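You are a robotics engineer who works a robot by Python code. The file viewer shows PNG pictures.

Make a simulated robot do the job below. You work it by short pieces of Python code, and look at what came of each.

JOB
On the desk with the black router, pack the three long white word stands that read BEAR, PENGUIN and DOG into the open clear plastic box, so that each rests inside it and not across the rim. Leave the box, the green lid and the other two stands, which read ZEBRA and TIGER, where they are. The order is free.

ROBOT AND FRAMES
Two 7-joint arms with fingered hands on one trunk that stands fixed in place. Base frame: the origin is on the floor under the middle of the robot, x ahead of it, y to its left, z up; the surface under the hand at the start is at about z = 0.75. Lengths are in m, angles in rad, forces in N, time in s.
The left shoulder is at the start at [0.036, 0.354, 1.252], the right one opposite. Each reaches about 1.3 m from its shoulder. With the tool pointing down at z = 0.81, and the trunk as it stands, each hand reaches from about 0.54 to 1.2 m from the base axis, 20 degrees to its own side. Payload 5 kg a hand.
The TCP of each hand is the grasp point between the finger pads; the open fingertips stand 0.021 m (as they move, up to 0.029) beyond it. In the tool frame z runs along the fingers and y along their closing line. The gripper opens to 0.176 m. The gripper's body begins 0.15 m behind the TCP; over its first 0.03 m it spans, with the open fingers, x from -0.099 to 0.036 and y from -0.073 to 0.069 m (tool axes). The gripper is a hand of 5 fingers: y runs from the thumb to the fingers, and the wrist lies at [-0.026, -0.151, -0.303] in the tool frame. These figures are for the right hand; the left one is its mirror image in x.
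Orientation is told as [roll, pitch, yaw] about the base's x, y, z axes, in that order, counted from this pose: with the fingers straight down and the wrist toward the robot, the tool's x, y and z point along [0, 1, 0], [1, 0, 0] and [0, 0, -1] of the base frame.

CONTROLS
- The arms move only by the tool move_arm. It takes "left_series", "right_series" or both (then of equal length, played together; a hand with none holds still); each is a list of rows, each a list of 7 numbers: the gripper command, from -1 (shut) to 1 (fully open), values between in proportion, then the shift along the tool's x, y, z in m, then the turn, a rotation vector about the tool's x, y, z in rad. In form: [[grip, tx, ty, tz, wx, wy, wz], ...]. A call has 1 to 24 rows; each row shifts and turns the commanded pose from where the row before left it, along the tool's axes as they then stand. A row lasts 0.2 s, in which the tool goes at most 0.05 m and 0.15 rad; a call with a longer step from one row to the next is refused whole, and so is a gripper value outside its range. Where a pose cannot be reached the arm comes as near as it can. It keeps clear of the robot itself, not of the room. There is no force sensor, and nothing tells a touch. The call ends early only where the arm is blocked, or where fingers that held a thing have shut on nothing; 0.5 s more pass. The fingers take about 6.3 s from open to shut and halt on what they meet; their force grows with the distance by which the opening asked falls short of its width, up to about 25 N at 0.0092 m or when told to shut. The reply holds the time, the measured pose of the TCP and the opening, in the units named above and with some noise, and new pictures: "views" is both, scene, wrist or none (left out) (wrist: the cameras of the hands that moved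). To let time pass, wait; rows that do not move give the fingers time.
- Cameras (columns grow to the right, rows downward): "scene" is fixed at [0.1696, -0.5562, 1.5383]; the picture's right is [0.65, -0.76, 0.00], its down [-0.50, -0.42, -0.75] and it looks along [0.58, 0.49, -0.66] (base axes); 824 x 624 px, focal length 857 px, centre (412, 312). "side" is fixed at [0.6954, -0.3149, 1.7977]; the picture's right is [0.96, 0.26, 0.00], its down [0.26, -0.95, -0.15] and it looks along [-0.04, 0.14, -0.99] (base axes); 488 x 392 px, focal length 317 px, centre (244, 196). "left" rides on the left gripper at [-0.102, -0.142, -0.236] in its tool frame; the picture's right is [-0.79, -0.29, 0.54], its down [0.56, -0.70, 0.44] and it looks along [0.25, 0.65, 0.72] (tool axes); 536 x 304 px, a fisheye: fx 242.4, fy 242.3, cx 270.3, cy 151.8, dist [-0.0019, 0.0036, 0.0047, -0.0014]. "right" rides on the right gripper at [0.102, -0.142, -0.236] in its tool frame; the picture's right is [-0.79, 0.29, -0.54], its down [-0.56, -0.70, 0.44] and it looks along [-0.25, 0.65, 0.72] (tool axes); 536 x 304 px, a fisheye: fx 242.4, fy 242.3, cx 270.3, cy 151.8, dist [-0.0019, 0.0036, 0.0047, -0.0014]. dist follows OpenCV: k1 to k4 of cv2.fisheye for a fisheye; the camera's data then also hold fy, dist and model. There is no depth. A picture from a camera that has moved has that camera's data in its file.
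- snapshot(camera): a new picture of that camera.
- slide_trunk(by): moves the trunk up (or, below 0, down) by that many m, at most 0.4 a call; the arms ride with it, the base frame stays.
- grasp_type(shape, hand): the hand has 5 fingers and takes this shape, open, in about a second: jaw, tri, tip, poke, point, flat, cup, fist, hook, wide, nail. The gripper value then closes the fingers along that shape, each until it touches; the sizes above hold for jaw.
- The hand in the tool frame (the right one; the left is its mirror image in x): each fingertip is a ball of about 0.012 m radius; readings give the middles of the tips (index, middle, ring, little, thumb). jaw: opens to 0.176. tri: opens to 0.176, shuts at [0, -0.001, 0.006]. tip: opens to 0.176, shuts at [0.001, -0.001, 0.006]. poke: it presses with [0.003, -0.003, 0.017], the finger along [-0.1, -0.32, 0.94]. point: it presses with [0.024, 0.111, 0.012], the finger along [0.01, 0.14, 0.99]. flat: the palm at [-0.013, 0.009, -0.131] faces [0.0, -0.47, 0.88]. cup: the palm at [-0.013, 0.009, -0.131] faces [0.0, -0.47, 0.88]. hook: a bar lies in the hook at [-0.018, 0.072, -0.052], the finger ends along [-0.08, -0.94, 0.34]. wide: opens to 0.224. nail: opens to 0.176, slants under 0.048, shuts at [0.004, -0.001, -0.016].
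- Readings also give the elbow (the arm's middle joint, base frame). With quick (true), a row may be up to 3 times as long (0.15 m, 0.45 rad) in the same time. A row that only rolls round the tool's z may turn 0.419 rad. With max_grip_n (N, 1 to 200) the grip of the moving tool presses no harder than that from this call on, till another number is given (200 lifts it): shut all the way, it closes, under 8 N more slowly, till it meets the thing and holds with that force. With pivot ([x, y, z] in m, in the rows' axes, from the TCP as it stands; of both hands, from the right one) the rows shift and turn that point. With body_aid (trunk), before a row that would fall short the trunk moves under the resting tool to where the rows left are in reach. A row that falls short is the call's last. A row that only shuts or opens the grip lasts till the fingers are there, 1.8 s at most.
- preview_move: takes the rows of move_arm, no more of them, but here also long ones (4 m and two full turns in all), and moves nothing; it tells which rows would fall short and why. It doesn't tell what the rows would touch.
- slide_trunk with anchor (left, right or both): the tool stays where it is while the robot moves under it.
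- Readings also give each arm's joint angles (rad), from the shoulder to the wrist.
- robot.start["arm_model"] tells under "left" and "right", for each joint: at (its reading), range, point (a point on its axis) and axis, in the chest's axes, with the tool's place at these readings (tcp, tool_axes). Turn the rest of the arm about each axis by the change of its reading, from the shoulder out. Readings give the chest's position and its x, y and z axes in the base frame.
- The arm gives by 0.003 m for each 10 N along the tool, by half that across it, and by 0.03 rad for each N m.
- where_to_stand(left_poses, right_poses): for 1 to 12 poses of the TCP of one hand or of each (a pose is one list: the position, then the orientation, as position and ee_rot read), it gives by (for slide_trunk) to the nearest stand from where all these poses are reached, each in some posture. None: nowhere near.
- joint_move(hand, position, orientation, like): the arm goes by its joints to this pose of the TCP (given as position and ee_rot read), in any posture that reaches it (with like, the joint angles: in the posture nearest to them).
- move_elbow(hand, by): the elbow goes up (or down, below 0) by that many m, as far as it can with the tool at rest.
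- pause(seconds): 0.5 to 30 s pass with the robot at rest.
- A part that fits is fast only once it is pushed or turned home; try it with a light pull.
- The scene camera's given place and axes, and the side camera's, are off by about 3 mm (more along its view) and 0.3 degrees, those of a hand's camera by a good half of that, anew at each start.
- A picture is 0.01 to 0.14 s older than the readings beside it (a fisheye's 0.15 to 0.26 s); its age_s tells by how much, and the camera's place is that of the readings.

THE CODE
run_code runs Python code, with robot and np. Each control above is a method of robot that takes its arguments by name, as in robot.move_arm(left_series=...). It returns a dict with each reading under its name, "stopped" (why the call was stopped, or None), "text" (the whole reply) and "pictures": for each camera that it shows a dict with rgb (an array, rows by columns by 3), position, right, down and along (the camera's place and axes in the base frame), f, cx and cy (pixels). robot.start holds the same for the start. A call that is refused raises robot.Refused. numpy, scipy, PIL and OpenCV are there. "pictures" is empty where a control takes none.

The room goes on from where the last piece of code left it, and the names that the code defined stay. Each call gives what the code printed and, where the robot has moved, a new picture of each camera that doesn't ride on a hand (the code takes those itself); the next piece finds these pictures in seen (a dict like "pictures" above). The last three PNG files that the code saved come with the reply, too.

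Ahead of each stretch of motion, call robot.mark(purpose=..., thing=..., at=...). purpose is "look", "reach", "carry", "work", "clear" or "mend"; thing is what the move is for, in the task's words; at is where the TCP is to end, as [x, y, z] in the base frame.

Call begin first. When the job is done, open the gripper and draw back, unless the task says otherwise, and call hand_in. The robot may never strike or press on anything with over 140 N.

Request:
begin()

```text
The code runs in /workdir/runs/start0.
t: 0.0
left_position: [0.7377, 0.1825, 1.0774]
left_ee_rot: [0.0, 0.001, 0.0]
left_gripper_width: 0.1755
left_shape: jaw
left_fingertips: [[-0.0111, 0.0999, 0.0055], [0.0189, 0.0999, 0.0065], [0.0485, 0.1007, 0.0002], [0.0746, 0.0986, -0.0321], [-0.0002, -0.1007, 0.0041]]
left_joint angles: [1.201, 0.433, -0.73, 2.04, 0.712, -2.037, 0.956]
left_elbow: [0.4681, 0.5425, 1.0817]
right_position: [0.7563, -0.5397, 1.0444]
right_ee_rot: [-0.002, 0.001, 0.001]
right_gripper_width: 0.1757
right_shape: jaw
right_fingertips: [[0.0107, 0.1, 0.0059], [-0.0195, 0.1004, 0.0075], [-0.0482, 0.1016, -0.0005], [-0.075, 0.0985, -0.0325], [-0.0002, -0.1014, 0.0041]]
right_joint angles: [0.923, 1.028, -0.408, 1.955, 1.016, -1.621, 0.534]
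right_elbow: [0.2641, -0.7744, 1.1008]
trunk travel left (down, up): [-0.411, 0.39]
chest position: [0.0344, 0.0001, 1.2536]
chest axes: [[0.9969, -0.0002, -0.0788], [0.0002, 1.0, 0.0], [0.0788, 0.0, 0.9969]]
at 0 s; pictures: scene, side
```

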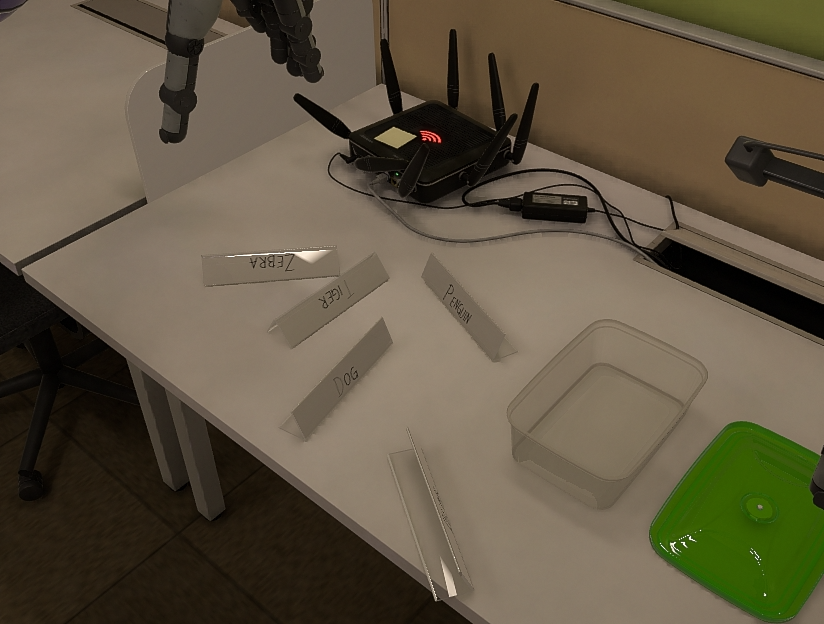

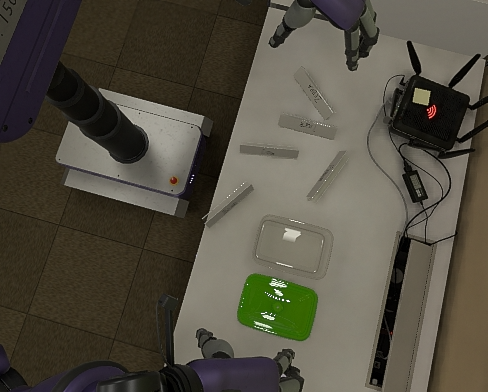

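```python
from PIL import Image
import cv2, json
print(robot.start.keys())
P0=robot.start['pictures']
for k,v in P0.items():
    print(k,{a:(b if a!='rgb' else b.shape) for a,b in v.items()})
print(robot.start['arm_model'])
def crop(img,box,s,name):
    im=Image.fromarray(img).crop(box)
    im=im.resize((int(im.width*s),int(im.height*s)),Image.BICUBIC)
    im.save(name)
sc=[P0['scene']['rgb'].astype(float)]
sd=[P0['side']['rgb'].astype(float)]
for i in range(6):
    sc.append(robot.snapshot(camera='scene')['pictures']['scene']['rgb'].astype(float))
    sd.append(robot.snapshot(camera='side')['pictures']['side']['rgb'].astype(float))
SC=np.mean(sc,0); SD=np.mean(sd,0)
def br(a,g=1.7): return np.clip(a*g,0,255).astype(np.uint8)
crop(br(SC),(180,220,540,460),4,'a.png')
crop(br(SC),(350,290,730,624),3.5,'b.png')
crop(br(SD,1.4),(190,50,370,300),5,'c.png')
```

```text
dict_keys(['stopped', 'text', 't', 'left_position', 'left_ee_rot', 'left_gripper_width', 'left_shape', 'left_fingertips', 'left_joint angles', 'left_elbow', 'right_position', 'right_ee_rot', 'right_gripper_width', 'right_shape', 'right_fingertips', 'right_joint angles', 'right_elbow', 'trunk travel left (down, up)', 'chest position', 'chest axes', 'pictures', 'arm_model'])
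scene {'position': array([ 0.1696, -0.5562,  1.5383]), 'right': array([ 0.6468, -0.7627,  0.    ]), 'down': array([-0.5008, -0.4247, -0.7542]), 'along': array([ 0.5752,  0.4878, -0.6566]), 'f': 857.2, 'cx': 412.0, 'cy': 312.0, 'age_s': 0.075, 'rgb': (624, 824, 3)}
right {'position': array([ 0.6146, -0.4389,  1.2804]), 'right': array([ 0.2881, -0.7889,  0.5429]), 'down': array([-0.7021, -0.5595, -0.4404]), 'along': array([ 0.6512, -0.2543, -0.715 ]), 'f': 242.4, 'cx': 270.3, 'cy': 151.8, 'fy': 242.3, 'dist': array([-0.0019,  0.0036,  0.0047, -0.0014]), 'model': 'fisheye', 'age_s': 0.189, 'rgb': (304, 536, 3)}
left {'position': array([0.5952, 0.0788, 1.3138]), 'right': array([-0.2867, -0.7906, -0.541 ]), 'down': array([-0.703 ,  0.5572, -0.4418]), 'along': array([ 0.6508,  0.2536, -0.7156]), 'f': 242.4, 'cx': 270.3, 'cy': 151.8, 'fy': 242.3, 'dist': array([-0.0019,  0.0036,  0.0047, -0.0014]), 'model': 'fisheye', 'age_s': 0.25, 'rgb': (304, 536, 3)}
side {'position': array([ 0.6954, -0.3149,  1.7977]), 'right': array([0.9644, 0.2644, 0.    ]), 'down': array([ 0.2615, -0.9541, -0.1456]), 'along': array([-0.0385,  0.1405, -0.9893]), 'f': 316.7, 'cx': 244.0, 'cy': 196.0, 'age_s': 0.078, 'rgb': (392, 488, 3)}
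{'left': {'at': [1.20166, 0.43249, -0.73007, 2.04064, 0.7114, -2.03715, 0.95557], 'range': [[-1.15192, 2.96706], [-0.40143, 2.56563], [-2.56563, 2.56563], [0.03491, 2.51327], [-2.86234, 2.86234], [-2.00713, 2.00713], [-3.00197, 3.00197]], 'point': [[0.0019, 0.2684, -0.0005], [0.0019, 0.3542, -0.0005], [0.1294, 0.4169, -0.0478], [0.4461, 0.5411, -0.1359], [0.4943, 0.4372, -0.0361], [0.5191, 0.2086, 0.1767], [0.5561, 0.2086, 0.1361]], 'axis': [[0.0, -1.0, 0.0], [0.3474, 0.0, 0.9377], [-0.8514, -0.4191, 0.3154], [0.0611, -0.6765, -0.7339], [-0.0791, 0.7297, -0.6792], [-0.6034, -0.5774, -0.55], [-0.6732, -0.001, 0.7395]], 'slides': [False, False, False, False, False, False, False], 'tcp': [0.6972, 0.1826, -0.1107], 'tool_axes': [[-0.0009, 1.0, 0.0005], [0.9957, 0.0008, 0.0926], [0.0926, 0.0006, -0.9957]]}, 'right': {'at': [0.9238, 1.028, -0.40911, 1.95407, 1.01561, -1.62106, 0.53459], 'range': [[-1.15192, 2.96706], [-0.40143, 2.56563], [-2.56563, 2.56563], [0.03491, 2.51327], [-2.86234, 2.86234], [-2.00713, 2.00713], [-3.00197, 3.00197]], 'point': [[0.0019, -0.2683, -0.0005], [0.0019, -0.3541, -0.0005], [0.0643, -0.4823, -0.0462], [0.2399, -0.774, -0.1331], [0.3541, -0.725, -0.0457], [0.5428, -0.565, 0.1466], [0.5797, -0.5651, 0.1059]], 'axis': [[0.0, -1.0, 0.0], [-0.5912, 0.0, -0.8065], [0.4166, -0.8563, -0.3053], [-0.3984, -0.4739, 0.7853], [0.6021, 0.5108, 0.6137], [0.378, -0.8593, 0.3445], [0.6722, -0.0012, -0.7404]], 'slides': [False, False, False, False, False, False, False], 'tcp': [0.7205, -0.5393, -0.1411], 'tool_axes': [[-0.0009, 1.0, -0.0024], [0.9958, 0.0011, 0.0912], [0.0912, -0.0023, -0.9958]]}}
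at 0 s; pictures: a.png, b.png, c.png
```

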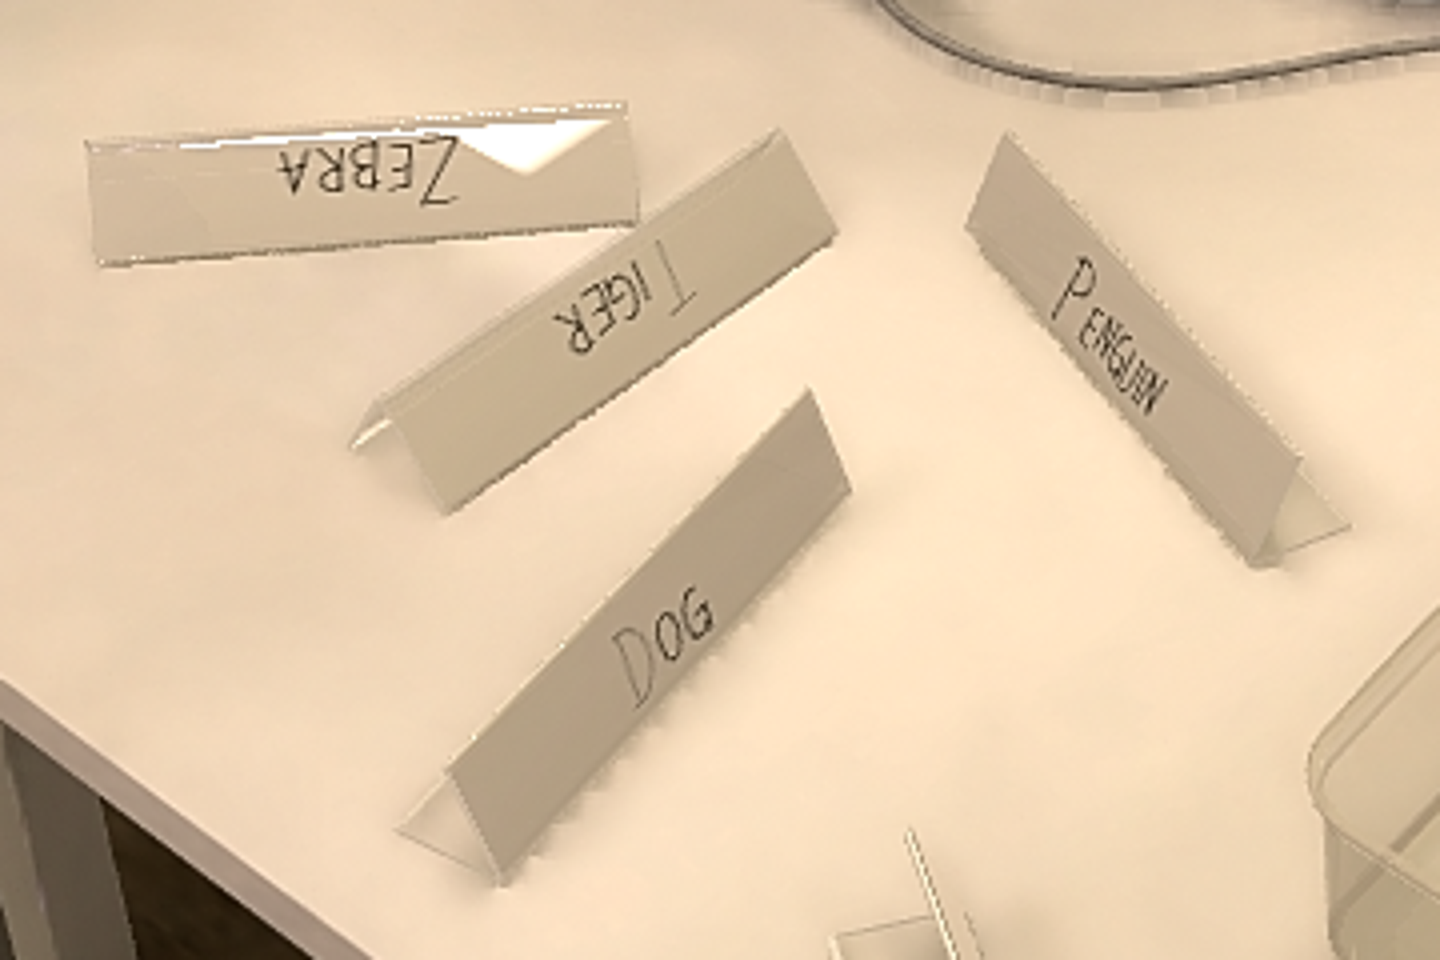

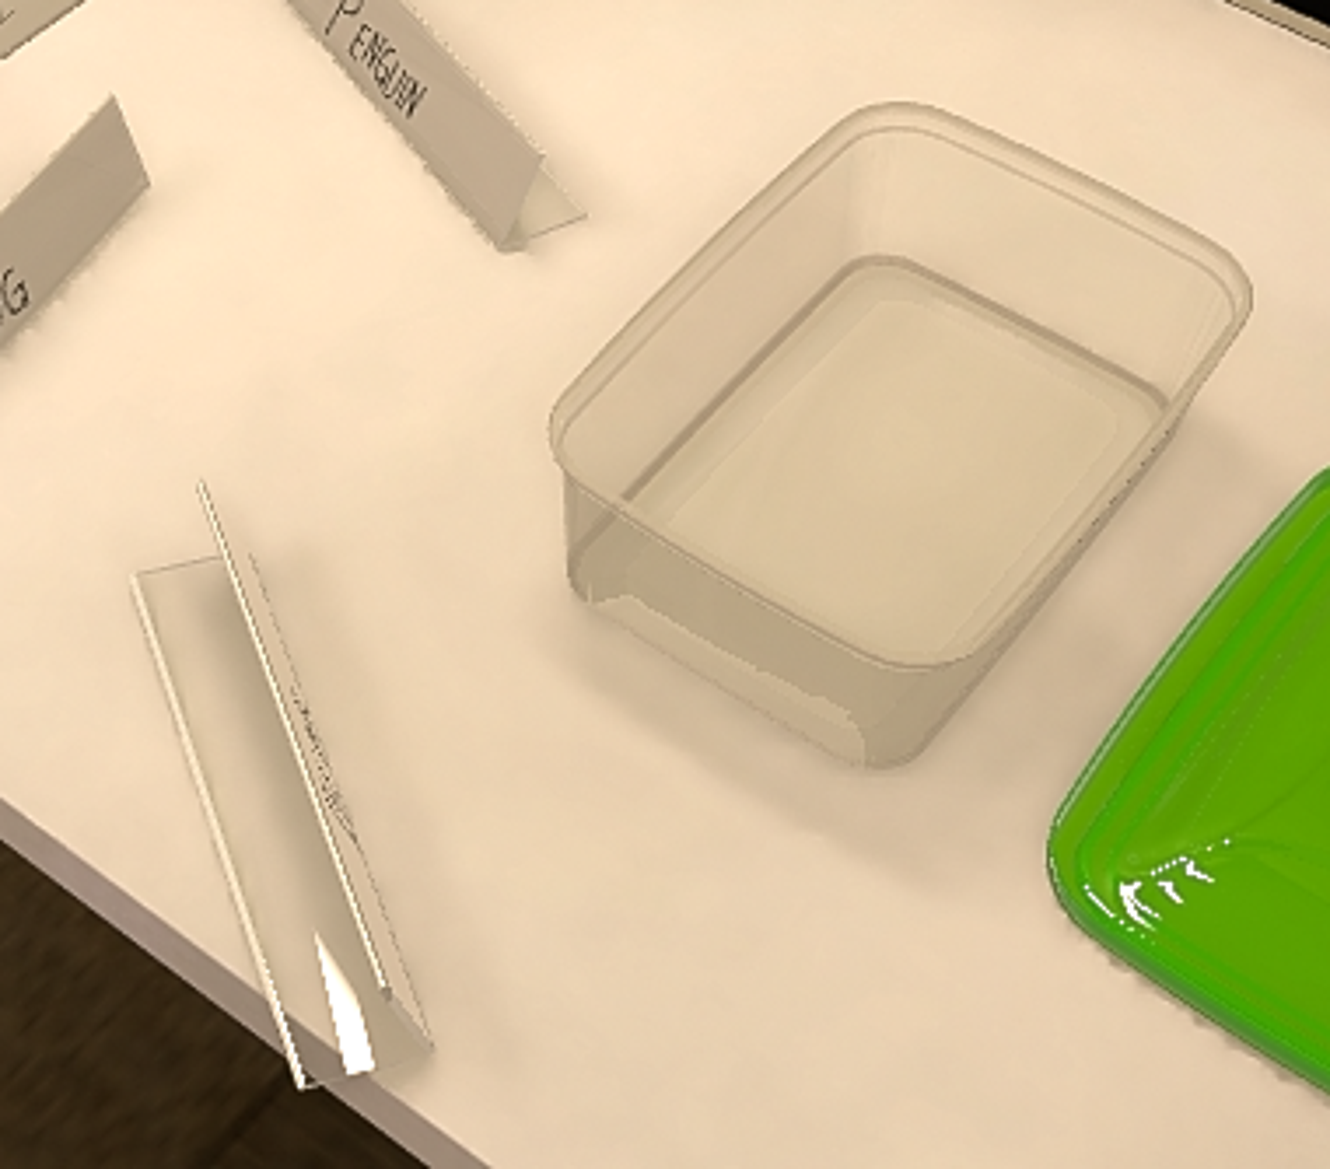

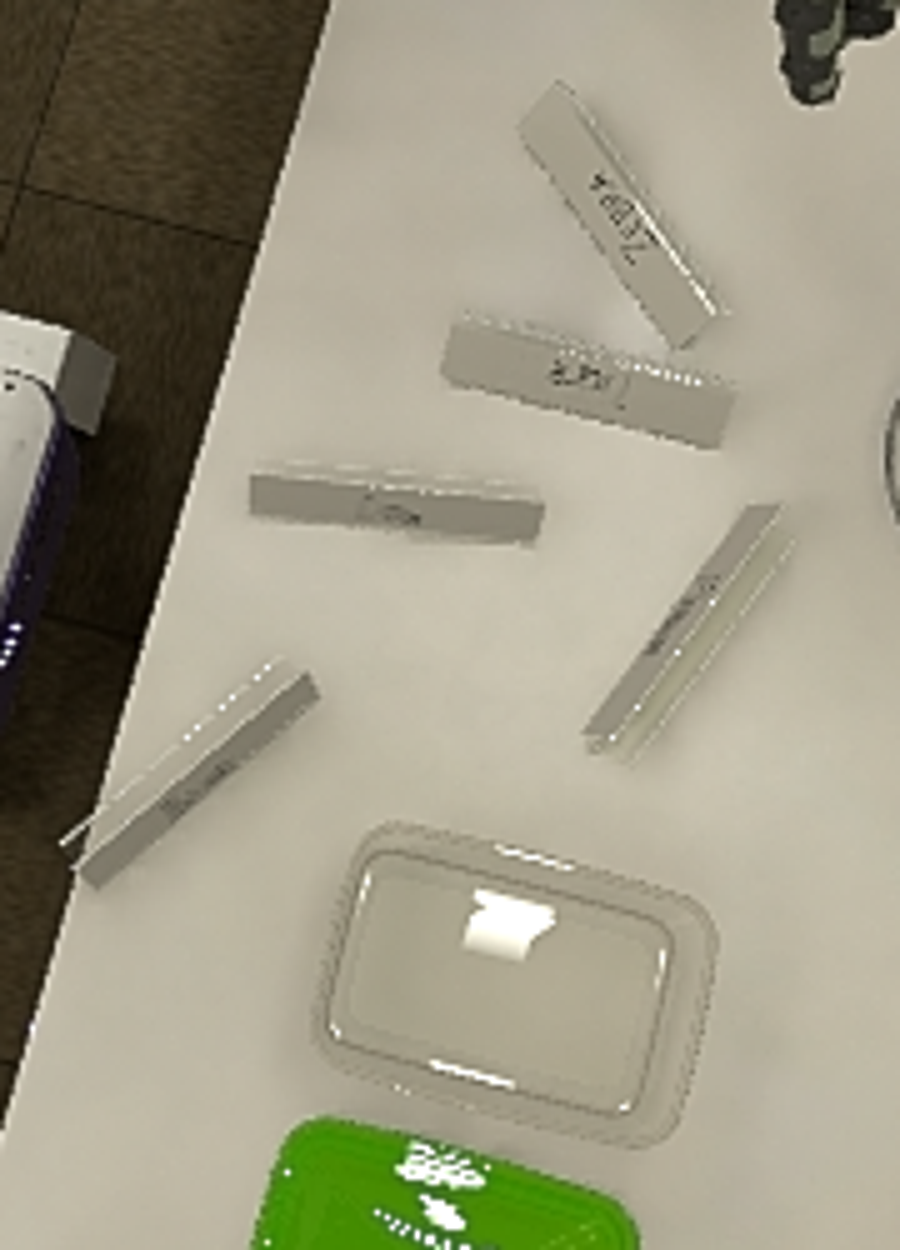

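```python
def avg(cam,n=5):
    L=[robot.snapshot(camera=cam)['pictures'][cam] for i in range(n)]
    d=dict(L[-1]); d['rgb']=np.mean([l['rgb'].astype(float) for l in L],0); return d
L0=avg('left');R0=avg('right')
crop(br(L0['rgb'],1.4),(0,0,536,304),2.6,'a.png')
crop(br(R0['rgb'],1.4),(0,0,536,304),2.6,'b.png')
def ray(c,u,v):
    if c.get('model')=='fisheye':
        K=np.array([[c['f'],0,c['cx']],[0,c['fy'],c['cy']],[0,0,1]])
        p=cv2.fisheye.undistortPoints(np.array([[[u,v]]],float),K,np.array(c['dist'],float))[0,0]
        x,y=p
    else:
        x=(u-c['cx'])/c['f'];y=(v-c['cy'])/c['f']
    d=np.array(c['along'])+x*np.array(c['right'])+y*np.array(c['down'])
    return np.array(c['position']),d/np.linalg.norm(d)
def onz(c,u,v,z):
    o,d=ray(c,u,v); return o+d*(z-o[2])/d[2]
def proj(c,P):
    P=np.atleast_2d(P)-np.array(c['position'])
    X=np.stack([P@c['right'],P@c['down'],P@c['along']],1)
    if c.get('model')=='fisheye':
        r=np.hypot(X[:,0],X[:,1]);th=np.arctan2(r,X[:,2]);k=c['dist']
        td=th*(1+k[0]*th**2+k[1]*th**4+k[2]*th**6+k[3]*th**8)
        s=td/np.maximum(r,1e-9)
        return np.stack([c['cx']+c['f']*s*X[:,0],c['cy']+c['fy']*s*X[:,1]],1)
    return np.stack([c['cx']+c['f']*X[:,0]/X[:,2],c['cy']+c['f']*X[:,1]/X[:,2]],1)
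def tri(*obs):
    A=np.zeros((3,3));b=np.zeros(3);rs=[]
    for c,u,v in obs:
        o,d=ray(c,u,v);M=np.eye(3)-np.outer(d,d);A+=M;b+=M@o;rs.append((o,M))
    p=np.linalg.solve(A,b)
    return p,[round(float(np.linalg.norm(M@(p-o))),4) for o,M in rs]
cS=P0['scene'];cD=P0['side']
np.set_printoptions(precision=4,suppress=True)
fa=lambda x,y:(cS,180+x/4,220+y/4)
fb=lambda x,y:(cS,350+x/3.5,290+y/3.5)
fc=lambda x,y:(cD,190+x/5,50+y/5)
print('dog top near',tri(fa(450,772),fc(250,476)))
print('dog top far',tri(fa(810,388),fc(545,502)))
print('dog fold near',tri(fa(502,882),fc(250,514)))
print('dog fold far',tri(fa(851,488),fc(540,541)))
print('peng top L',tri(fa(1007,131),fc(783,503)))
print('peng top R',tri(fa(1301,458),fc(610,740)))
print('peng fold L',tri(fa(965,228),fc(749,507)))
print('peng fold R',tri(fa(1256,565),fc(583,738)))
print('peng foot R',tri(fa(1351,526),fc(630,765)))
print('bear top far',tri(fb(201,482),fc(305,671)))
print('bear top near',tri(fb(387,992),fc(78,868)))
print('bear foot far',tri(fb(133,577),fc(280,657)))
print('bear foot near',tri(fb(302,1088),fc(62,845)))
print('bear fold near',tri(fb(433,1048),fc(97,889)))
print('bear fold far',tri(fb(248,550),fc(321,694)))
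```

```text
dog top near (array([ 0.598 , -0.0109,  0.7894]), [0.0012, 0.0012])
dog top far (array([0.7903, 0.0212, 0.7924]), [0.0001, 0.0001])
dog fold near (array([ 0.6012, -0.0243,  0.7477]), [0.0012, 0.0012])
dog fold far (array([0.7971, 0.0089, 0.7496]), [0.0009, 0.0009])
peng top L (array([0.9413, 0.0617, 0.7914]), [0.0006, 0.0006])
peng top R (array([ 0.8687, -0.1207,  0.7905]), [0.0003, 0.0003])
peng fold L (array([0.9293, 0.0695, 0.7496]), [0.0006, 0.0006])
peng fold R (array([ 0.8581, -0.1148,  0.7462]), [0.0005, 0.0005])
peng foot R (array([ 0.8938, -0.1258,  0.7455]), [0.0014, 0.0014])
bear top far (array([ 0.6675, -0.1279,  0.7897]), [0.0007, 0.0007])
bear top near (array([ 0.5608, -0.2886,  0.7834]), [0.0007, 0.0007])
bear foot far (array([ 0.6474, -0.1154,  0.7498]), [0.0011, 0.0011])
bear foot near (array([ 0.5407, -0.2754,  0.7436]), [0.0012, 0.0012])
bear fold near (array([ 0.5724, -0.2979,  0.7495]), [0.0005, 0.0005])
bear fold far (array([ 0.6817, -0.1342,  0.748 ]), [0.0012, 0.0012])
at 0 s; pictures: a.png, b.png
```

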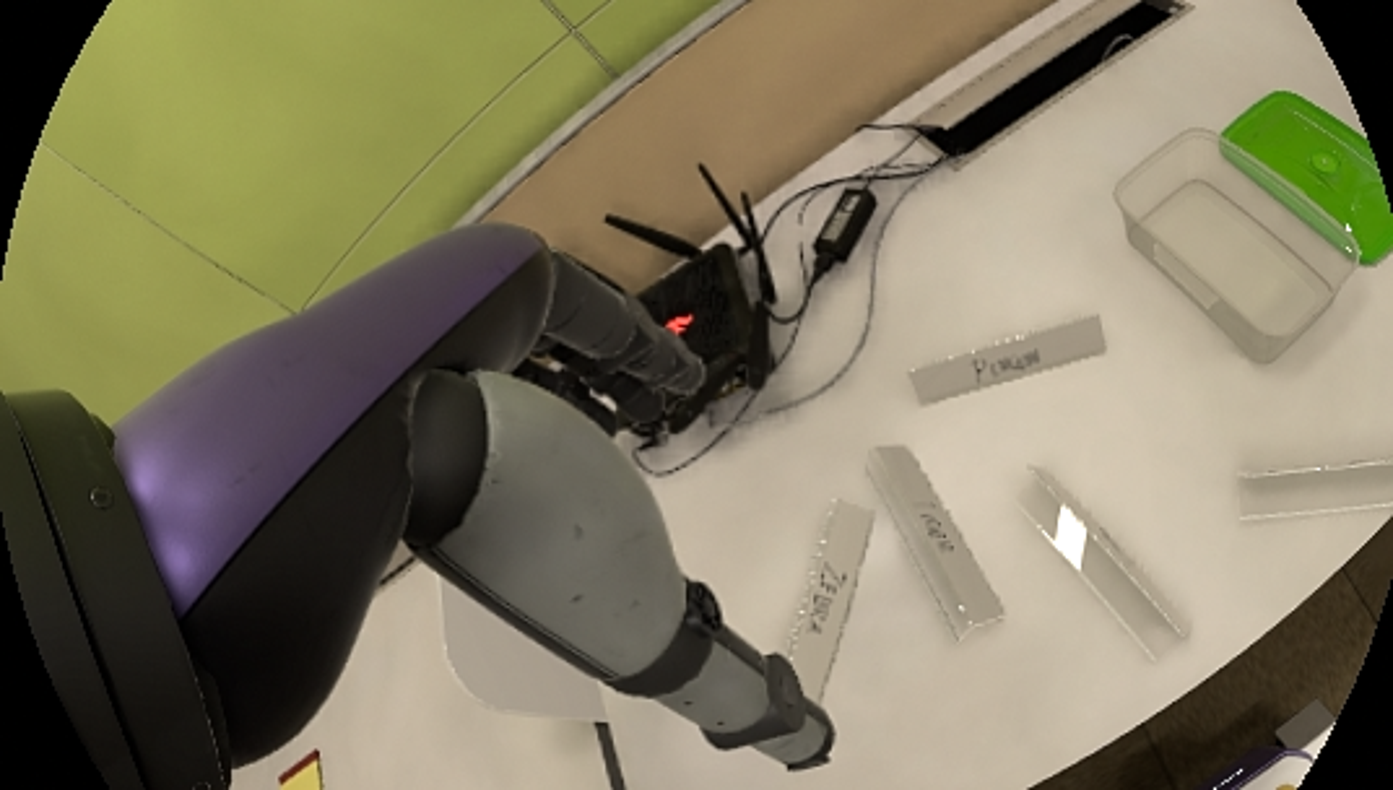

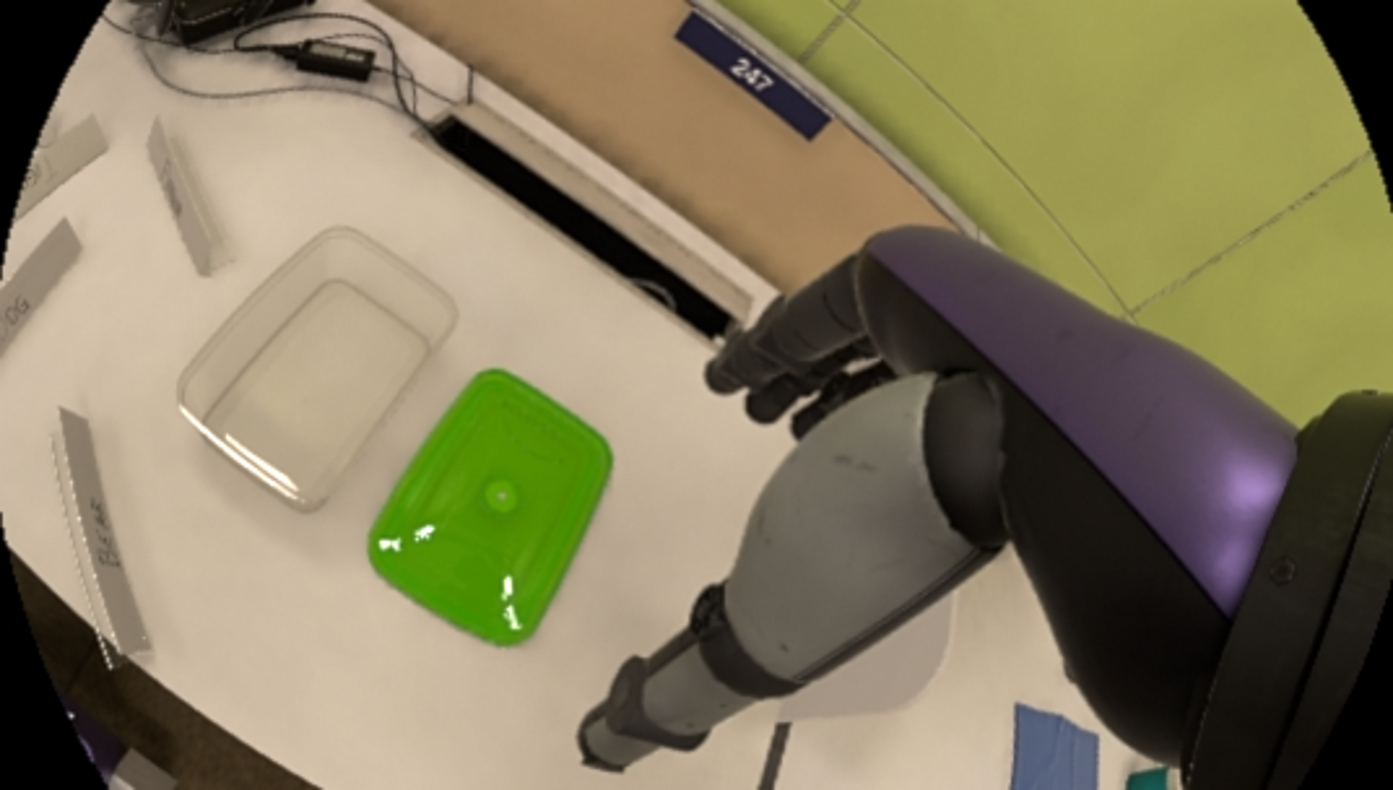

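```python
def enh(a,box,s,name,lo=None,hi=None,grid=10):
    x0,y0,x1,y1=box
    g=a[y0:y1,x0:x1].astype(float)
    m=g.mean(2)
    lo=np.percentile(m,1) if lo is None else lo; hi=np.percentile(m,99.3) if hi is None else hi
    m=np.clip((m-lo)/(hi-lo),0,1)*255
    im=cv2.resize(m.astype(np.uint8),None,fx=s,fy=s,interpolation=cv2.INTER_CUBIC)
    im=cv2.cvtColor(im,cv2.COLOR_GRAY2RGB)
    if name: Image.fromarray(im).save(name)
    return im
enh(SC,(495,305,720,520),5,'a.png',lo=75,hi=150)
enh(SD,(245,205,345,285),12,'b.png',lo=90,hi=150)
i1=enh(SC,(270,395,330,455),10,None)
i2=enh(SC,(470,315,530,375),10,None)
i3=enh(SC,(420,550,480,610),10,None,lo=70,hi=160)
i4=enh(SC,(255,300,315,360),10,None)
Image.fromarray(np.vstack([np.hstack([i1,i2]),np.hstack([i3,i4])])).save('c.png')
```

```text
at 0 s; pictures: a.png, b.png, c.png
```

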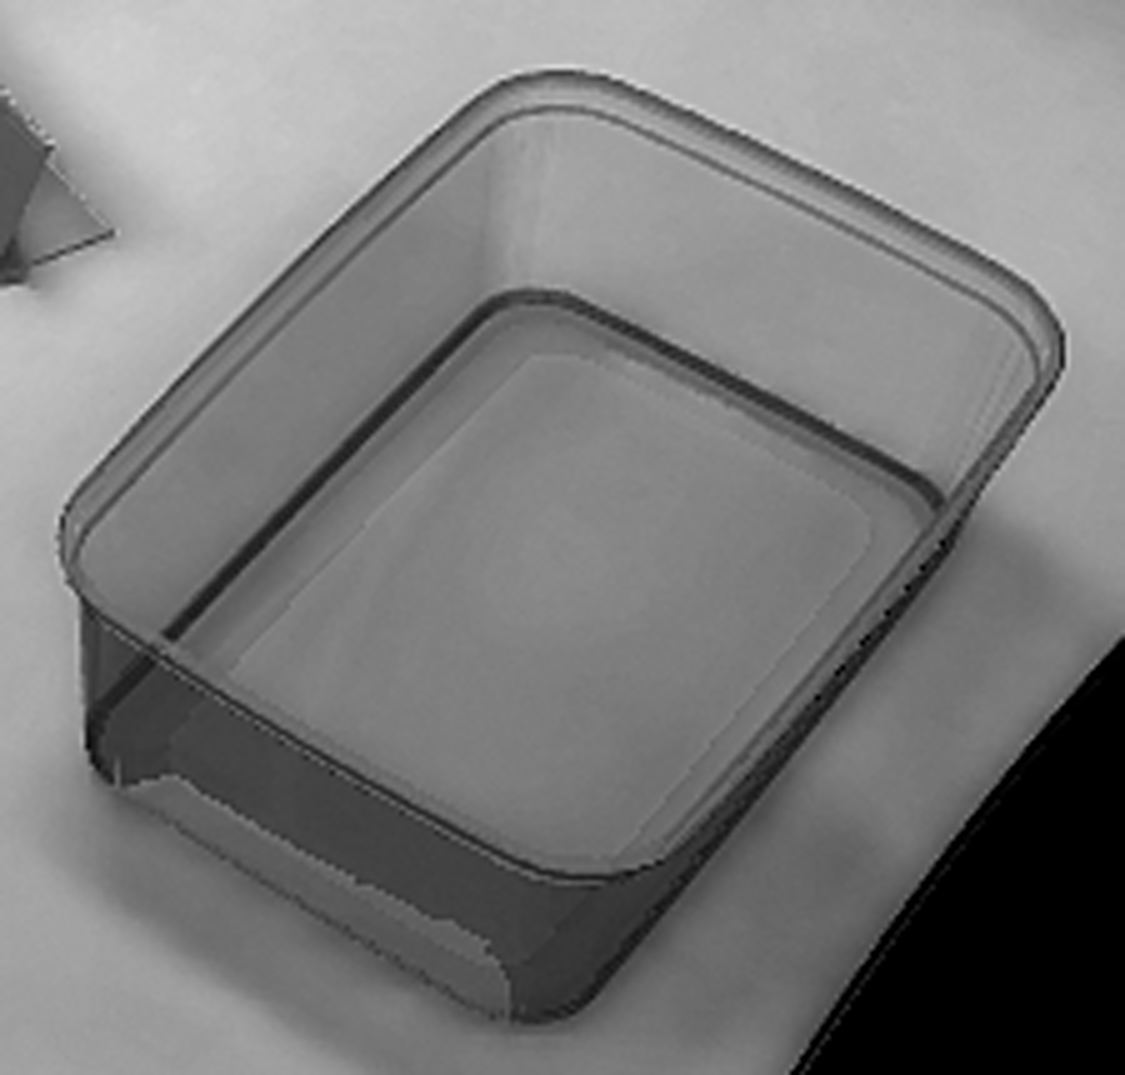

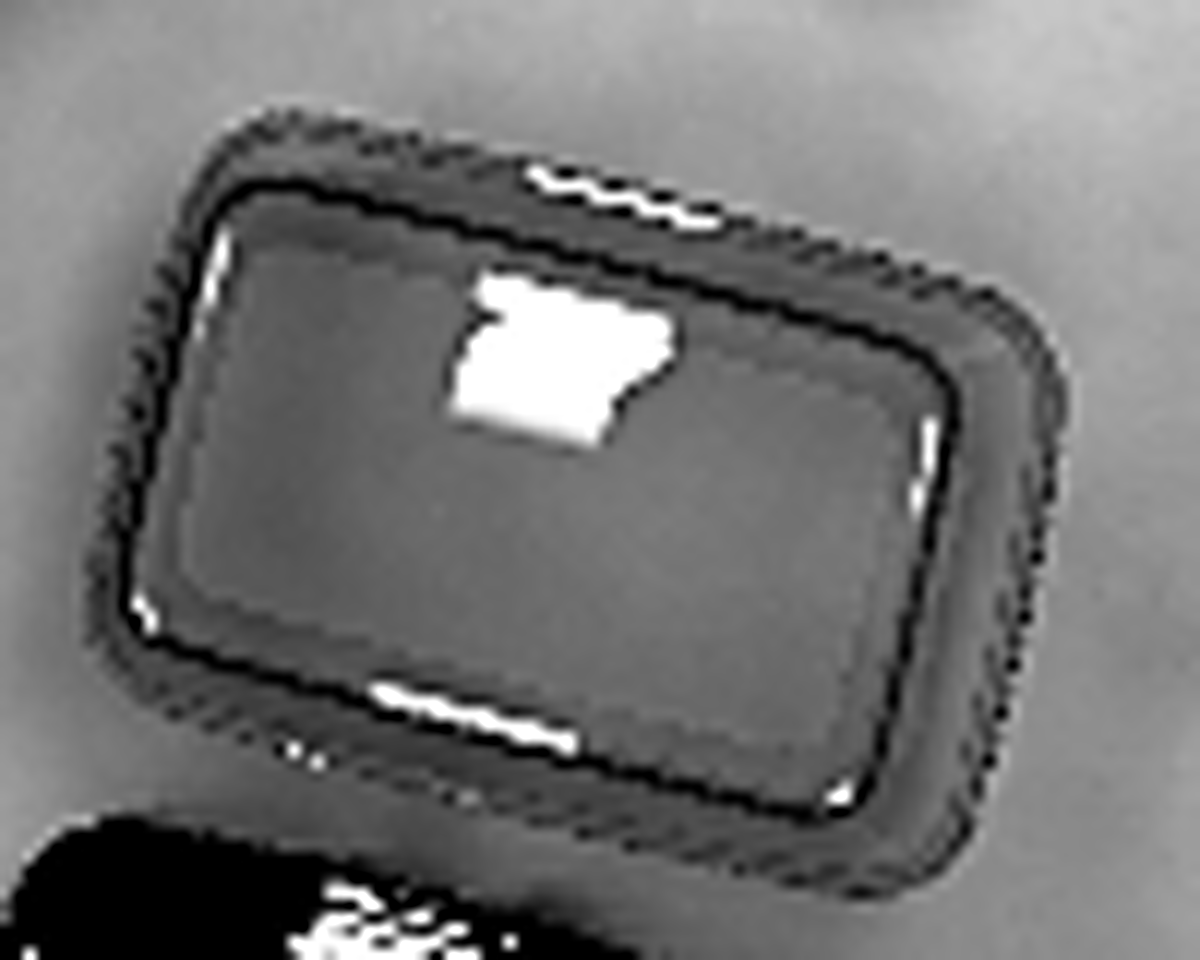

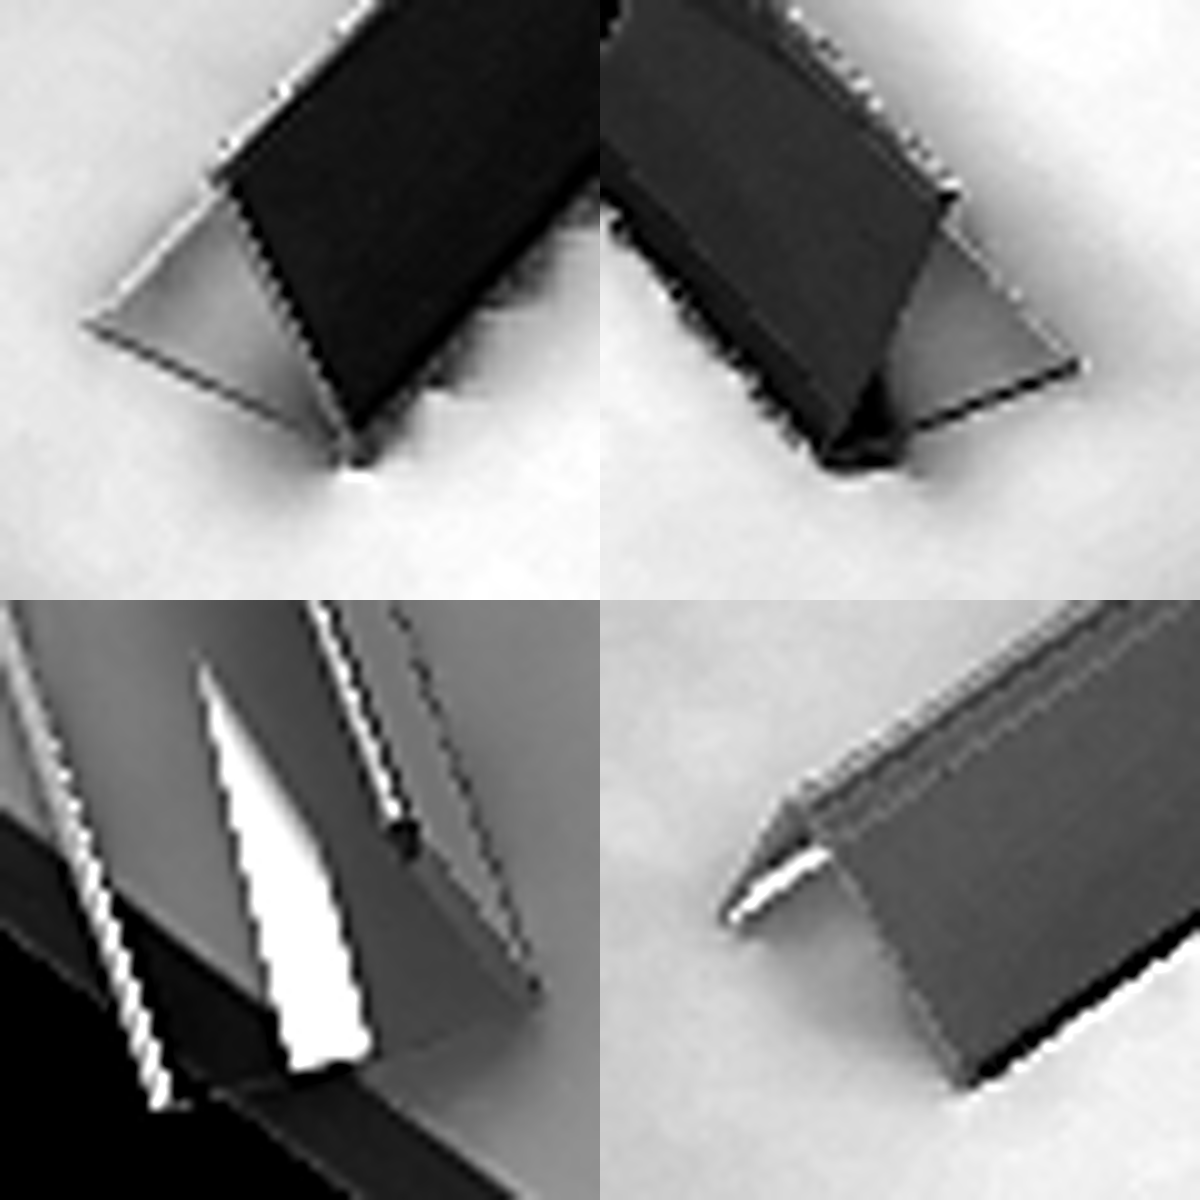

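```python
from scipy.optimize import least_squares
ga=lambda x,y:(cS,495+x/5,305+y/5)
gb=lambda x,y:(cD,245+x/12,205+y/12)
rim=[ga(*p) for p in [(62,540),(75,495),(180,375),(300,250),(400,157),(490,87),(560,70),(630,85),(750,138),(880,200),(1000,265),(1050,310),(1063,355),(1045,405),(985,490),(900,595),(800,720),(710,820),(660,862),(590,880),(520,868),(400,805),(250,718),(120,630),(75,590)]]+[gb(*p) for p in [(290,115),(450,148),(620,195),(800,240),(980,290),(1045,345),(1065,410),(1040,570),(1005,710),(965,840),(870,895),(720,865),(550,820),(350,765),(170,710),(95,640),(95,560),(135,390),(180,230),(220,150)]]
bot=[ga(*p) for p in [(180,622),(300,505),(420,378),(490,310),(540,295),(590,310),(750,390),(900,465),(935,497),(110,705)]]+[gb(*p) for p in [(280,185),(450,227),(650,280),(880,340),(945,385),(950,440),(920,600),(880,760),(820,820),(650,780),(300,680),(170,650),(125,600),(150,420),(205,240)]]
def sdf(p,cx,cy,a,hx,hy,r):
    d=p[:2]-[cx,cy];c,s=np.cos(a),np.sin(a)
    q=np.abs([c*d[0]+s*d[1],-s*d[0]+c*d[1]])-[hx-r,hy-r]
    return np.linalg.norm(np.maximum(q,0))+min(max(q),0)-r
for nm,pts,z in(('rim',rim,.83),('bot',bot,.755)):
    r=least_squares(lambda x:[sdf(onz(*o,x[6]),*x[:6]) for o in pts],[.85,-.29,0,.11,.08,.02,z])
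    print(nm,r.x,np.abs(r.fun).max(),r.fun.std()); print(r.fun)
    if nm=='rim':RIM=r.x
    else: BOT=r.x
fl=lambda x,y:(L0,x/2.6,y/2.6)
fr=lambda x,y:(R0,x/2.6,y/2.6)
# stand model: u along, n toward the foot's free edge, origin the fold's middle
obs={'dog':[('t',-1,fa(450,772)),('t',-1,fc(250,476)),('t',1,fa(810,388)),('t',1,fc(545,502)),('o',-1,fa(502,882)),('o',-1,fc(250,514)),('o',1,fa(851,490)),('o',1,fc(540,541)),('f',-1,fa(395,830)),('t',1,fl(1032,465)),('t',-1,fl(1186,637)),('f',-1,fl(1153,659))],
'peng':[('t',1,fa(1007,131)),('t',1,fc(783,503)),('t',-1,fa(1301,458)),('t',-1,fc(610,740)),('o',1,fa(965,228)),('o',1,fc(749,507)),('o',-1,fa(1254,566)),('o',-1,fc(583,738)),('f',-1,fa(1351,526)),('f',-1,fc(630,765)),('t',1,fl(908,371)),('t',-1,fl(1100,316)),('o',1,fl(920,405)),('o',-1,fl(1106,351))],
'bear':[('t',1,fb(201,482)),('t',1,fc(305,671)),('t',-1,fb(387,992)),('t',-1,fc(78,868)),('f',1,fb(133,577)),('f',1,fc(280,657)),('f',-1,fb(302,1088)),('f',-1,fc(62,845)),('o',-1,fb(433,1048)),('o',-1,fc(97,889)),('o',1,fb(248,550)),('o',1,fc(321,694)),('t',1,fr(60,406)),('t',-1,fr(119,654)),('o',-1,fr(148,648)),('o',1,fr(83,417))]}
sg={'dog':1,'peng':-1,'bear':1}
def spt(pose,s,dim,k,e):
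    Ln,w,tn,h,z=dim
    u=np.array([np.cos(pose[2]),np.sin(pose[2]),0]);n=s*np.array([-u[1],u[0],0])
    return np.array([pose[0],pose[1],z])+e*Ln/2*u+{'o':0*n,'f':w*n,'t':tn*n+[0,0,h]}[k]
def res(x):
    o=[]
    for i,nm in enumerate(obs):
        for k,e,(c,u,v) in obs[nm]:
            o+=list(proj(c,spt(x[3*i:3*i+3],sg[nm],x[9:],k,e))[0]-[u,v])
    return np.array(o)
r=least_squares(res,[.7,-.008,.17,.894,-.023,1.2,.627,-.216,.98,.197,.039,.013,.042,.748],loss='soft_l1')
print(r.x);print(r.fun.reshape(-1,2).round(1).T)
ST={nm:r.x[3*i:3*i+3] for i,nm in enumerate(obs)};DIM=r.x[9:]
for nm,a in (('tiger',[(447,514),(837,234),(349,446)]),('zebra',[(99,266),(638,222)])):
    print(nm,[onz(*fa(*p),.749) for p in a])
print(tri(fa(380,402),fc(460,318)),tri(fa(779,130),fc(737,388)))
```

```text
rim [ 0.8438 -0.286   0.0079  0.1174  0.0798  0.0364  0.815 ] 0.0032138855479578593 0.001241870114873263
[ 0.0004 -0.0001  0.0018  0.0032  0.0022  0.0006  0.0018 -0.      0.0006
  0.0008 -0.001  -0.0003 -0.0009 -0.0007  0.0007  0.0005  0.0005 -0.0012
 -0.0001  0.0014  0.0014  0.0016  0.002  -0.0005  0.001  -0.0011 -0.0017
 -0.0023 -0.0016 -0.0016 -0.0007 -0.0007  0.0005 -0.0005 -0.0001  0.
  0.0001  0.0004  0.0002 -0.0008  0.0008 -0.002  -0.0012 -0.0022 -0.0015]
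bot [ 0.843  -0.2867  0.0066  0.1058  0.0655  0.0222  0.749 ] 0.0016003555736955194 0.0007848627591773276
[ 0.0016  0.0002  0.0006  0.0001  0.0007 -0.001  -0.0004  0.0002 -0.0011
 -0.0001 -0.0011 -0.0008 -0.0007 -0.0004  0.0002 -0.0005  0.0012  0.0003
  0.0011  0.0002 -0.001   0.0005 -0.0002  0.0013 -0.0009]
[ 0.6955 -0.0107  0.1662  0.889  -0.0253  1.1899  0.6239 -0.2185  0.9765
  0.1964  0.0392  0.0153  0.0394  0.7528]
[[ 0.2 -0.8  0.  -0.2  0.5 -1.1  0.1 -1.5  0.9 -3.1 -2.5 -0.6 -0.3 -0.5
  -0.1 -0.6  0.7 -1.  -0.3 -1.4  0.6 -1.2 -0.8 -1.  -0.4 -0.9  0.3 -0.4
   0.4 -2.   0.1 -0.4  0.6 -1.9  0.1 -1.3 -0.6 -0.9 -1.5 -0.8 -0.1  0.9]
 [ 0.  -0.5  0.4  0.1 -0.2 -0.3  0.8  0.   0.   0.7 -0.3  1.   0.3  0.4
   0.2  0.3  0.6  0.3 -0.9 -0.4 -0.6  1.2  0.4  0.  -0.8  0.  -0.4 -0.3
  -0.   0.  -1.  -0.7 -0.1 -0.2  1.9  0.1 -0.3  0.7 -1.8 -1.6 -0.1  0. ]]
tiger [array([0.7004, 0.1047, 0.749 ]), array([0.8966, 0.1041, 0.749 ]), array([0.7021, 0.1548, 0.749 ])]
zebra [array([0.7094, 0.2962, 0.749 ]), array([0.8544, 0.1647, 0.749 ])]
(array([0.7048, 0.1368, 0.7773]), [0.0008, 0.0008]) (array([0.8968, 0.1336, 0.7828]), [0.0014, 0.0014])
at 0 s; pictures: none, as the robot has not moved
```

```python
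from scipy.spatial.transform import Rotation as Rot, Slerp
R0m=np.array([[0,1,0],[1,0,0],[0,0,-1.]]).T
def rpy2R(r): return Rot.from_euler('xyz',r).as_matrix()@R0m
def R2rpy(R): return Rot.from_matrix(R@R0m.T).as_euler('xyz')
def Ryt(yaw,lean):  # lean>0: hand's body leans to the fingers' side (deg)
    return rpy2R([0,np.radians(lean),np.radians(yaw)])
print(Ryt(0,20))
AM=robot.start['arm_model']
S=dict(robot.start)
def fk(hand,q,st=None):
    st=st or S
    m=AM[hand];R=np.eye(3);t=np.zeros(3);pts=[]
    for i in range(7):
        a=np.array(m['axis'][i]);p=np.array(m['point'][i])
        pts.append(R@p+t)
        Ri=Rot.from_rotvec(a/np.linalg.norm(a)*(q[i]-m['at'][i])).as_matrix()
        t=R@(p-Ri@p)+t;R=R@Ri
    C=np.array(st['chest axes']).T;c=np.array(st['chest position'])
    return C@(R@np.array(m['tcp'])+t)+c, C@R@np.array(m['tool_axes']).T,[C@p+c for p in pts]
for h in('left','right'): print(fk(h,S[h+'_joint angles'])[:2])
def ik(hand,p,R,q0,st=None):
    rg=np.array(AM[hand]['range']);q0=np.clip(q0,rg[:,0]+1e-3,rg[:,1]-1e-3)
    def f(q):
        P,Q,_=fk(hand,q,st)
        return np.r_[(P-p)*3,Rot.from_matrix(Q@R.T).as_rotvec(),0.01*(q-q0)]
    r=least_squares(f,q0,bounds=(rg[:,0],rg[:,1]))
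    return r.x,np.linalg.norm(r.fun[:6])
cands=[('right','peng',[.9,-.03,.785],-21.8,[21,0]),('right','bear',[.614,-.212,.785],-34,[-21,0]),('right','dog',[.693,0,.785],99.5,[21,0]),('right','bear2',[.614,-.212,.785],146,[21,0]),('right','box',[.843,-.286,.79],90,[21,0,-21]),('right','boxup',[.843,-.286,.89],90,[21,0,-21]),
('left','peng',[.9,-.03,.785],-21.8,[21,0]),('left','bear',[.614,-.212,.785],-34,[-21,0]),('left','dog',[.693,0,.785],-80.5,[-21,0]),('left','box',[.843,-.286,.79],-90,[21,0,-21]),('left','boxup',[.843,-.286,.89],-90,[21,0,-21])]
for h,nm,p,yaw,ls in cands:
    for l in ls:
        q,e=ik(h,np.array(p),Ryt(yaw,l),np.array(S[h+'_joint angles']))
        w=robot.where_to_stand(**{h+'_poses':[list(p)+list(map(float,R2rpy(Ryt(yaw,l))))]})
        print(h,nm,l,q.round(2),round(e,4),w['text'][:150].replace('\n',' | '))
```

```text
[[ 0.      0.9397 -0.342 ]
 [ 1.      0.      0.    ]
 [ 0.     -0.342  -0.9397]]
(array([0.7208, 0.1829, 1.0877]), array([[-0.0015,  0.9999,  0.0124],
       [ 1.    ,  0.0014,  0.0003],
       [ 0.0003,  0.0124, -0.9999]]))
(array([ 0.7412, -0.5391,  1.0563]), array([[-0.002 ,  0.9999,  0.0129],
       [ 1.    ,  0.002 , -0.0023],
       [-0.0023,  0.0129, -0.9999]]))
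right peng 21 [ 1.18 -0.02 -0.89  0.93  0.54 -1.64  1.05] 0.0004 by: -0.3
right peng 0 [ 1.05  0.05 -0.99  1.28  0.21 -1.63  1.22] 0.0002 by: -0.2
right bear -21 [ 0.41  0.29 -0.94  2.2  -0.63 -2.01  1.18] 0.0004 by: 0.0
right bear 0 [ 1.08  0.59 -1.36  2.18  0.51 -2.01  1.9 ] 0.0007 by: 0.0
right dog 21 [ 1.08  0.14 -1.02  1.43  1.11 -1.66 -0.67] 0.0003 by: 0.0
right dog 0 [ 0.92  0.25 -0.82  1.49  1.28 -1.51 -0.84] 0.0003 by: 0.0
right bear2 21 [ 0.97  0.51 -0.97  1.82  1.34 -1.87 -1.42] 0.0003 by: 0.0
right bear2 0 [ 0.89  0.43 -0.75  1.54  1.54 -2.01 -1.58] 0.0003 by: 0.0
right box 21 [ 1.12  0.38 -0.83  1.16  1.15 -1.66 -1.02] 0.0004 by: -0.3
right box 0 [ 1.    0.42 -0.58  1.12  1.34 -1.61 -1.19] 0.0004 by: -0.3
right box -21 [ 0.91  0.38 -0.31  0.97  1.51 -1.64 -1.41] 0.0005 by: -0.4
right boxup 21 [ 1.21  0.39 -0.8   1.2   1.19 -1.78 -0.96] 0.0004 by: -0.1
right boxup 0 [ 1.09  0.43 -0.56  1.18  1.38 -1.71 -1.09] 0.0004 by: -0.2
right boxup -21 [ 0.98  0.41 -0.3   1.07  1.54 -1.7  -1.26] 0.0005 by: -0.3
left peng 21 [ 1.25 -0.11 -0.91  0.74  0.71 -1.43  0.28] 0.0006 by: -0.3
left peng 0 [ 1.07  0.13 -1.    1.29  0.55 -1.25  0.54] 0.0002 by: -0.2
left bear -21 [ 0.85  0.16 -1.36  1.93  0.01 -1.26  0.99] 0.0002 by: 0.0
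left bear 0 [ 0.96  0.02 -1.24  1.74  0.43 -1.49  0.82] 0.0001 by: 0.0
left dog -21 [ 0.61  0.31 -0.56  1.69  1.26 -1.22 -0.76] 0.0004 by: 0.0
left dog 0 [ 0.87  0.3  -0.82  1.65  1.11 -1.39 -0.47] 0.0003 by: 0.0
left box 21 [ 1.47 -0.4  -1.55  0.44  1.62 -1.13 -0.77] 0.1845 by: None
left box 0 [ 1.4  -0.4  -1.27  0.27  1.69 -1.07 -1.08] 0.0392 by: None
left box -21 [ 1.13 -0.33 -0.46  0.49  1.2  -1.15 -1.29] 0.0017 by: -0.4
left boxup 21 [ 1.59 -0.4  -1.55  0.45  1.7  -1.22 -0.75] 0.1694 by: None
left boxup 0 [ 1.49 -0.4  -1.12  0.3   1.58 -1.19 -1.  ] 0.0167 by: None
left boxup -21 [ 1.16 -0.29 -0.5   0.68  1.2  -1.23 -1.09] 0.001 by: -0.3
at 0 s; pictures: scene, side
```

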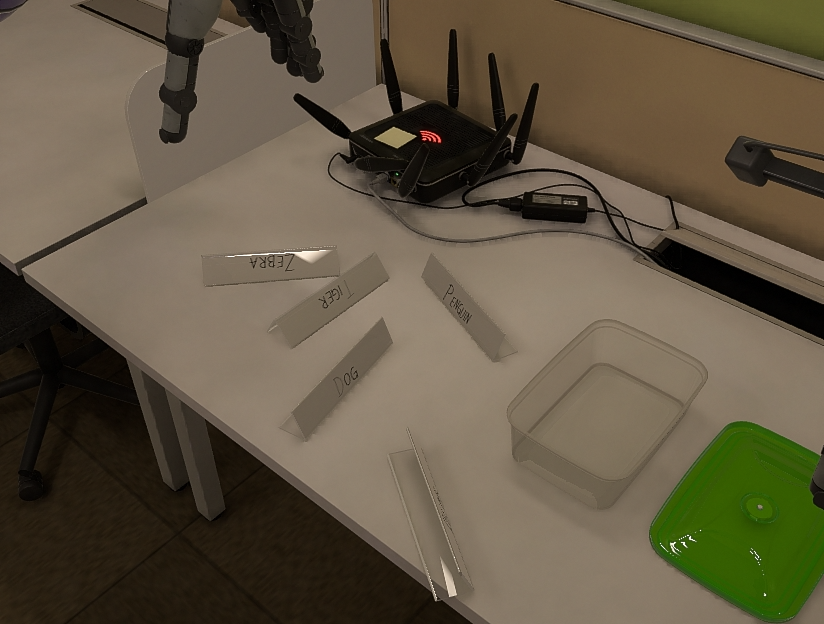

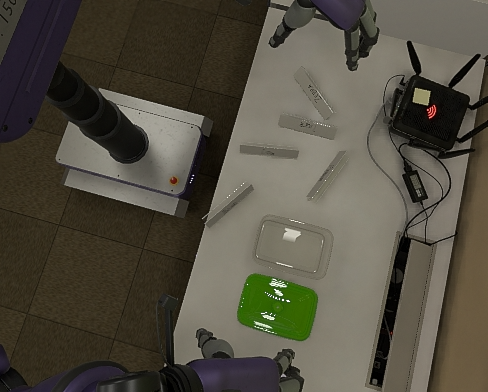

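```python
def pose(st,h): return np.array(st[h+'_position']),rpy2R(st[h+'_ee_rot'])
def tips(st,h):
    p,R=pose(st,h); return p+np.array(st[h+'_fingertips'])@R.T
def row(p0,R0,p1,R1,g):
    return [float(g)]+list(map(float,R0.T@(p1-p0)))+list(map(float,Rot.from_matrix(R0.T@R1).as_rotvec()))
def prev(h,wps,st=None,g=-0.5):
    p,R=pose(st or S,h);rows=[]
    for q,Q in wps:
        q=np.array(q);rows.append(row(p,R,q,Q,g));p,R=q,Q
    return robot.preview_move(**{h+'_series':rows})['text']
print(prev('right',[([.614,-.212,.87],Ryt(-34,-21)),([.614,-.212,.785],Ryt(-34,-21)),([.614,-.212,.89],Ryt(-34,-21)),([.843,-.286,.89],Ryt(90,-10)),([.843,-.286,.79],Ryt(90,-10))]))
print(prev('right',[([.9,-.03,.87],Ryt(-22,21)),([.9,-.03,.785],Ryt(-22,21)),([.9,-.03,.89],Ryt(-22,21)),([.843,-.286,.89],Ryt(90,10)),([.843,-.286,.79],Ryt(90,10))]))
print(prev('right',[([.693,0,.87],Ryt(99,21)),([.693,0,.785],Ryt(99,21)),([.693,0,.89],Ryt(99,21)),([.843,-.33,.89],Ryt(90,21)),([.843,-.33,.79],Ryt(90,21))]))
def overlay(c,img,box,s,name,circles=(),lines=(),g=1.6):
    x0,y0,x1,y1=box
    im=cv2.resize(br(img[y0:y1,x0:x1].astype(float),g),None,fx=s,fy=s,interpolation=cv2.INTER_CUBIC)
    off=.5 if c.get('model')=='fisheye' else 0
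    f=lambda P:((proj(c,P)+off-[x0,y0])*s-.5)
    for P,r in circles:
        q=f(P)[0];d=np.linalg.norm(P-c['position'])
        cv2.circle(im,tuple(int(round(v)) for v in q),int(r/d*c['f']*s),(255,0,0),1,cv2.LINE_AA)
    for Ls in lines:
        cv2.polylines(im,[np.round(f(np.array(Ls))*8).astype(np.int32)],False,(0,80,255),1,cv2.LINE_AA,3)
    if name: Image.fromarray(im).save(name)
    return im
overlay(cS,SC,(120,0,360,170),5,'a.png',[(p,.012) for p in tips(S,'left')],g=2.2)
overlay(cD,SD,(170,300,320,392),7,'b.png',[(p,.012) for p in tips(S,'right')],g=2)
overlay(cD,SD,(250,0,400,92),7,'c.png',[(p,.012) for p in tips(S,'left')],g=2)
```

```text
every row is in reach
right fingertips at the last pose, as now bent (base frame): [[0.831, -0.186, 0.802], [0.861, -0.186, 0.801], [0.89, -0.186, 0.808], [0.917, -0.195, 0.839], [0.842, -0.384, 0.769]]
every row is in reach
right fingertips at the last pose, as now bent (base frame): [[0.831, -0.188, 0.767], [0.861, -0.188, 0.766], [0.89, -0.186, 0.773], [0.917, -0.183, 0.805], [0.842, -0.386, 0.804]]
every row is in reach
right fingertips at the last pose, as now bent (base frame): [[0.831, -0.238, 0.749], [0.861, -0.239, 0.748], [0.89, -0.235, 0.754], [0.917, -0.227, 0.785], [0.842, -0.425, 0.823]]
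at 0 s; pictures: scene, side, a.png, b.png, c.png
```

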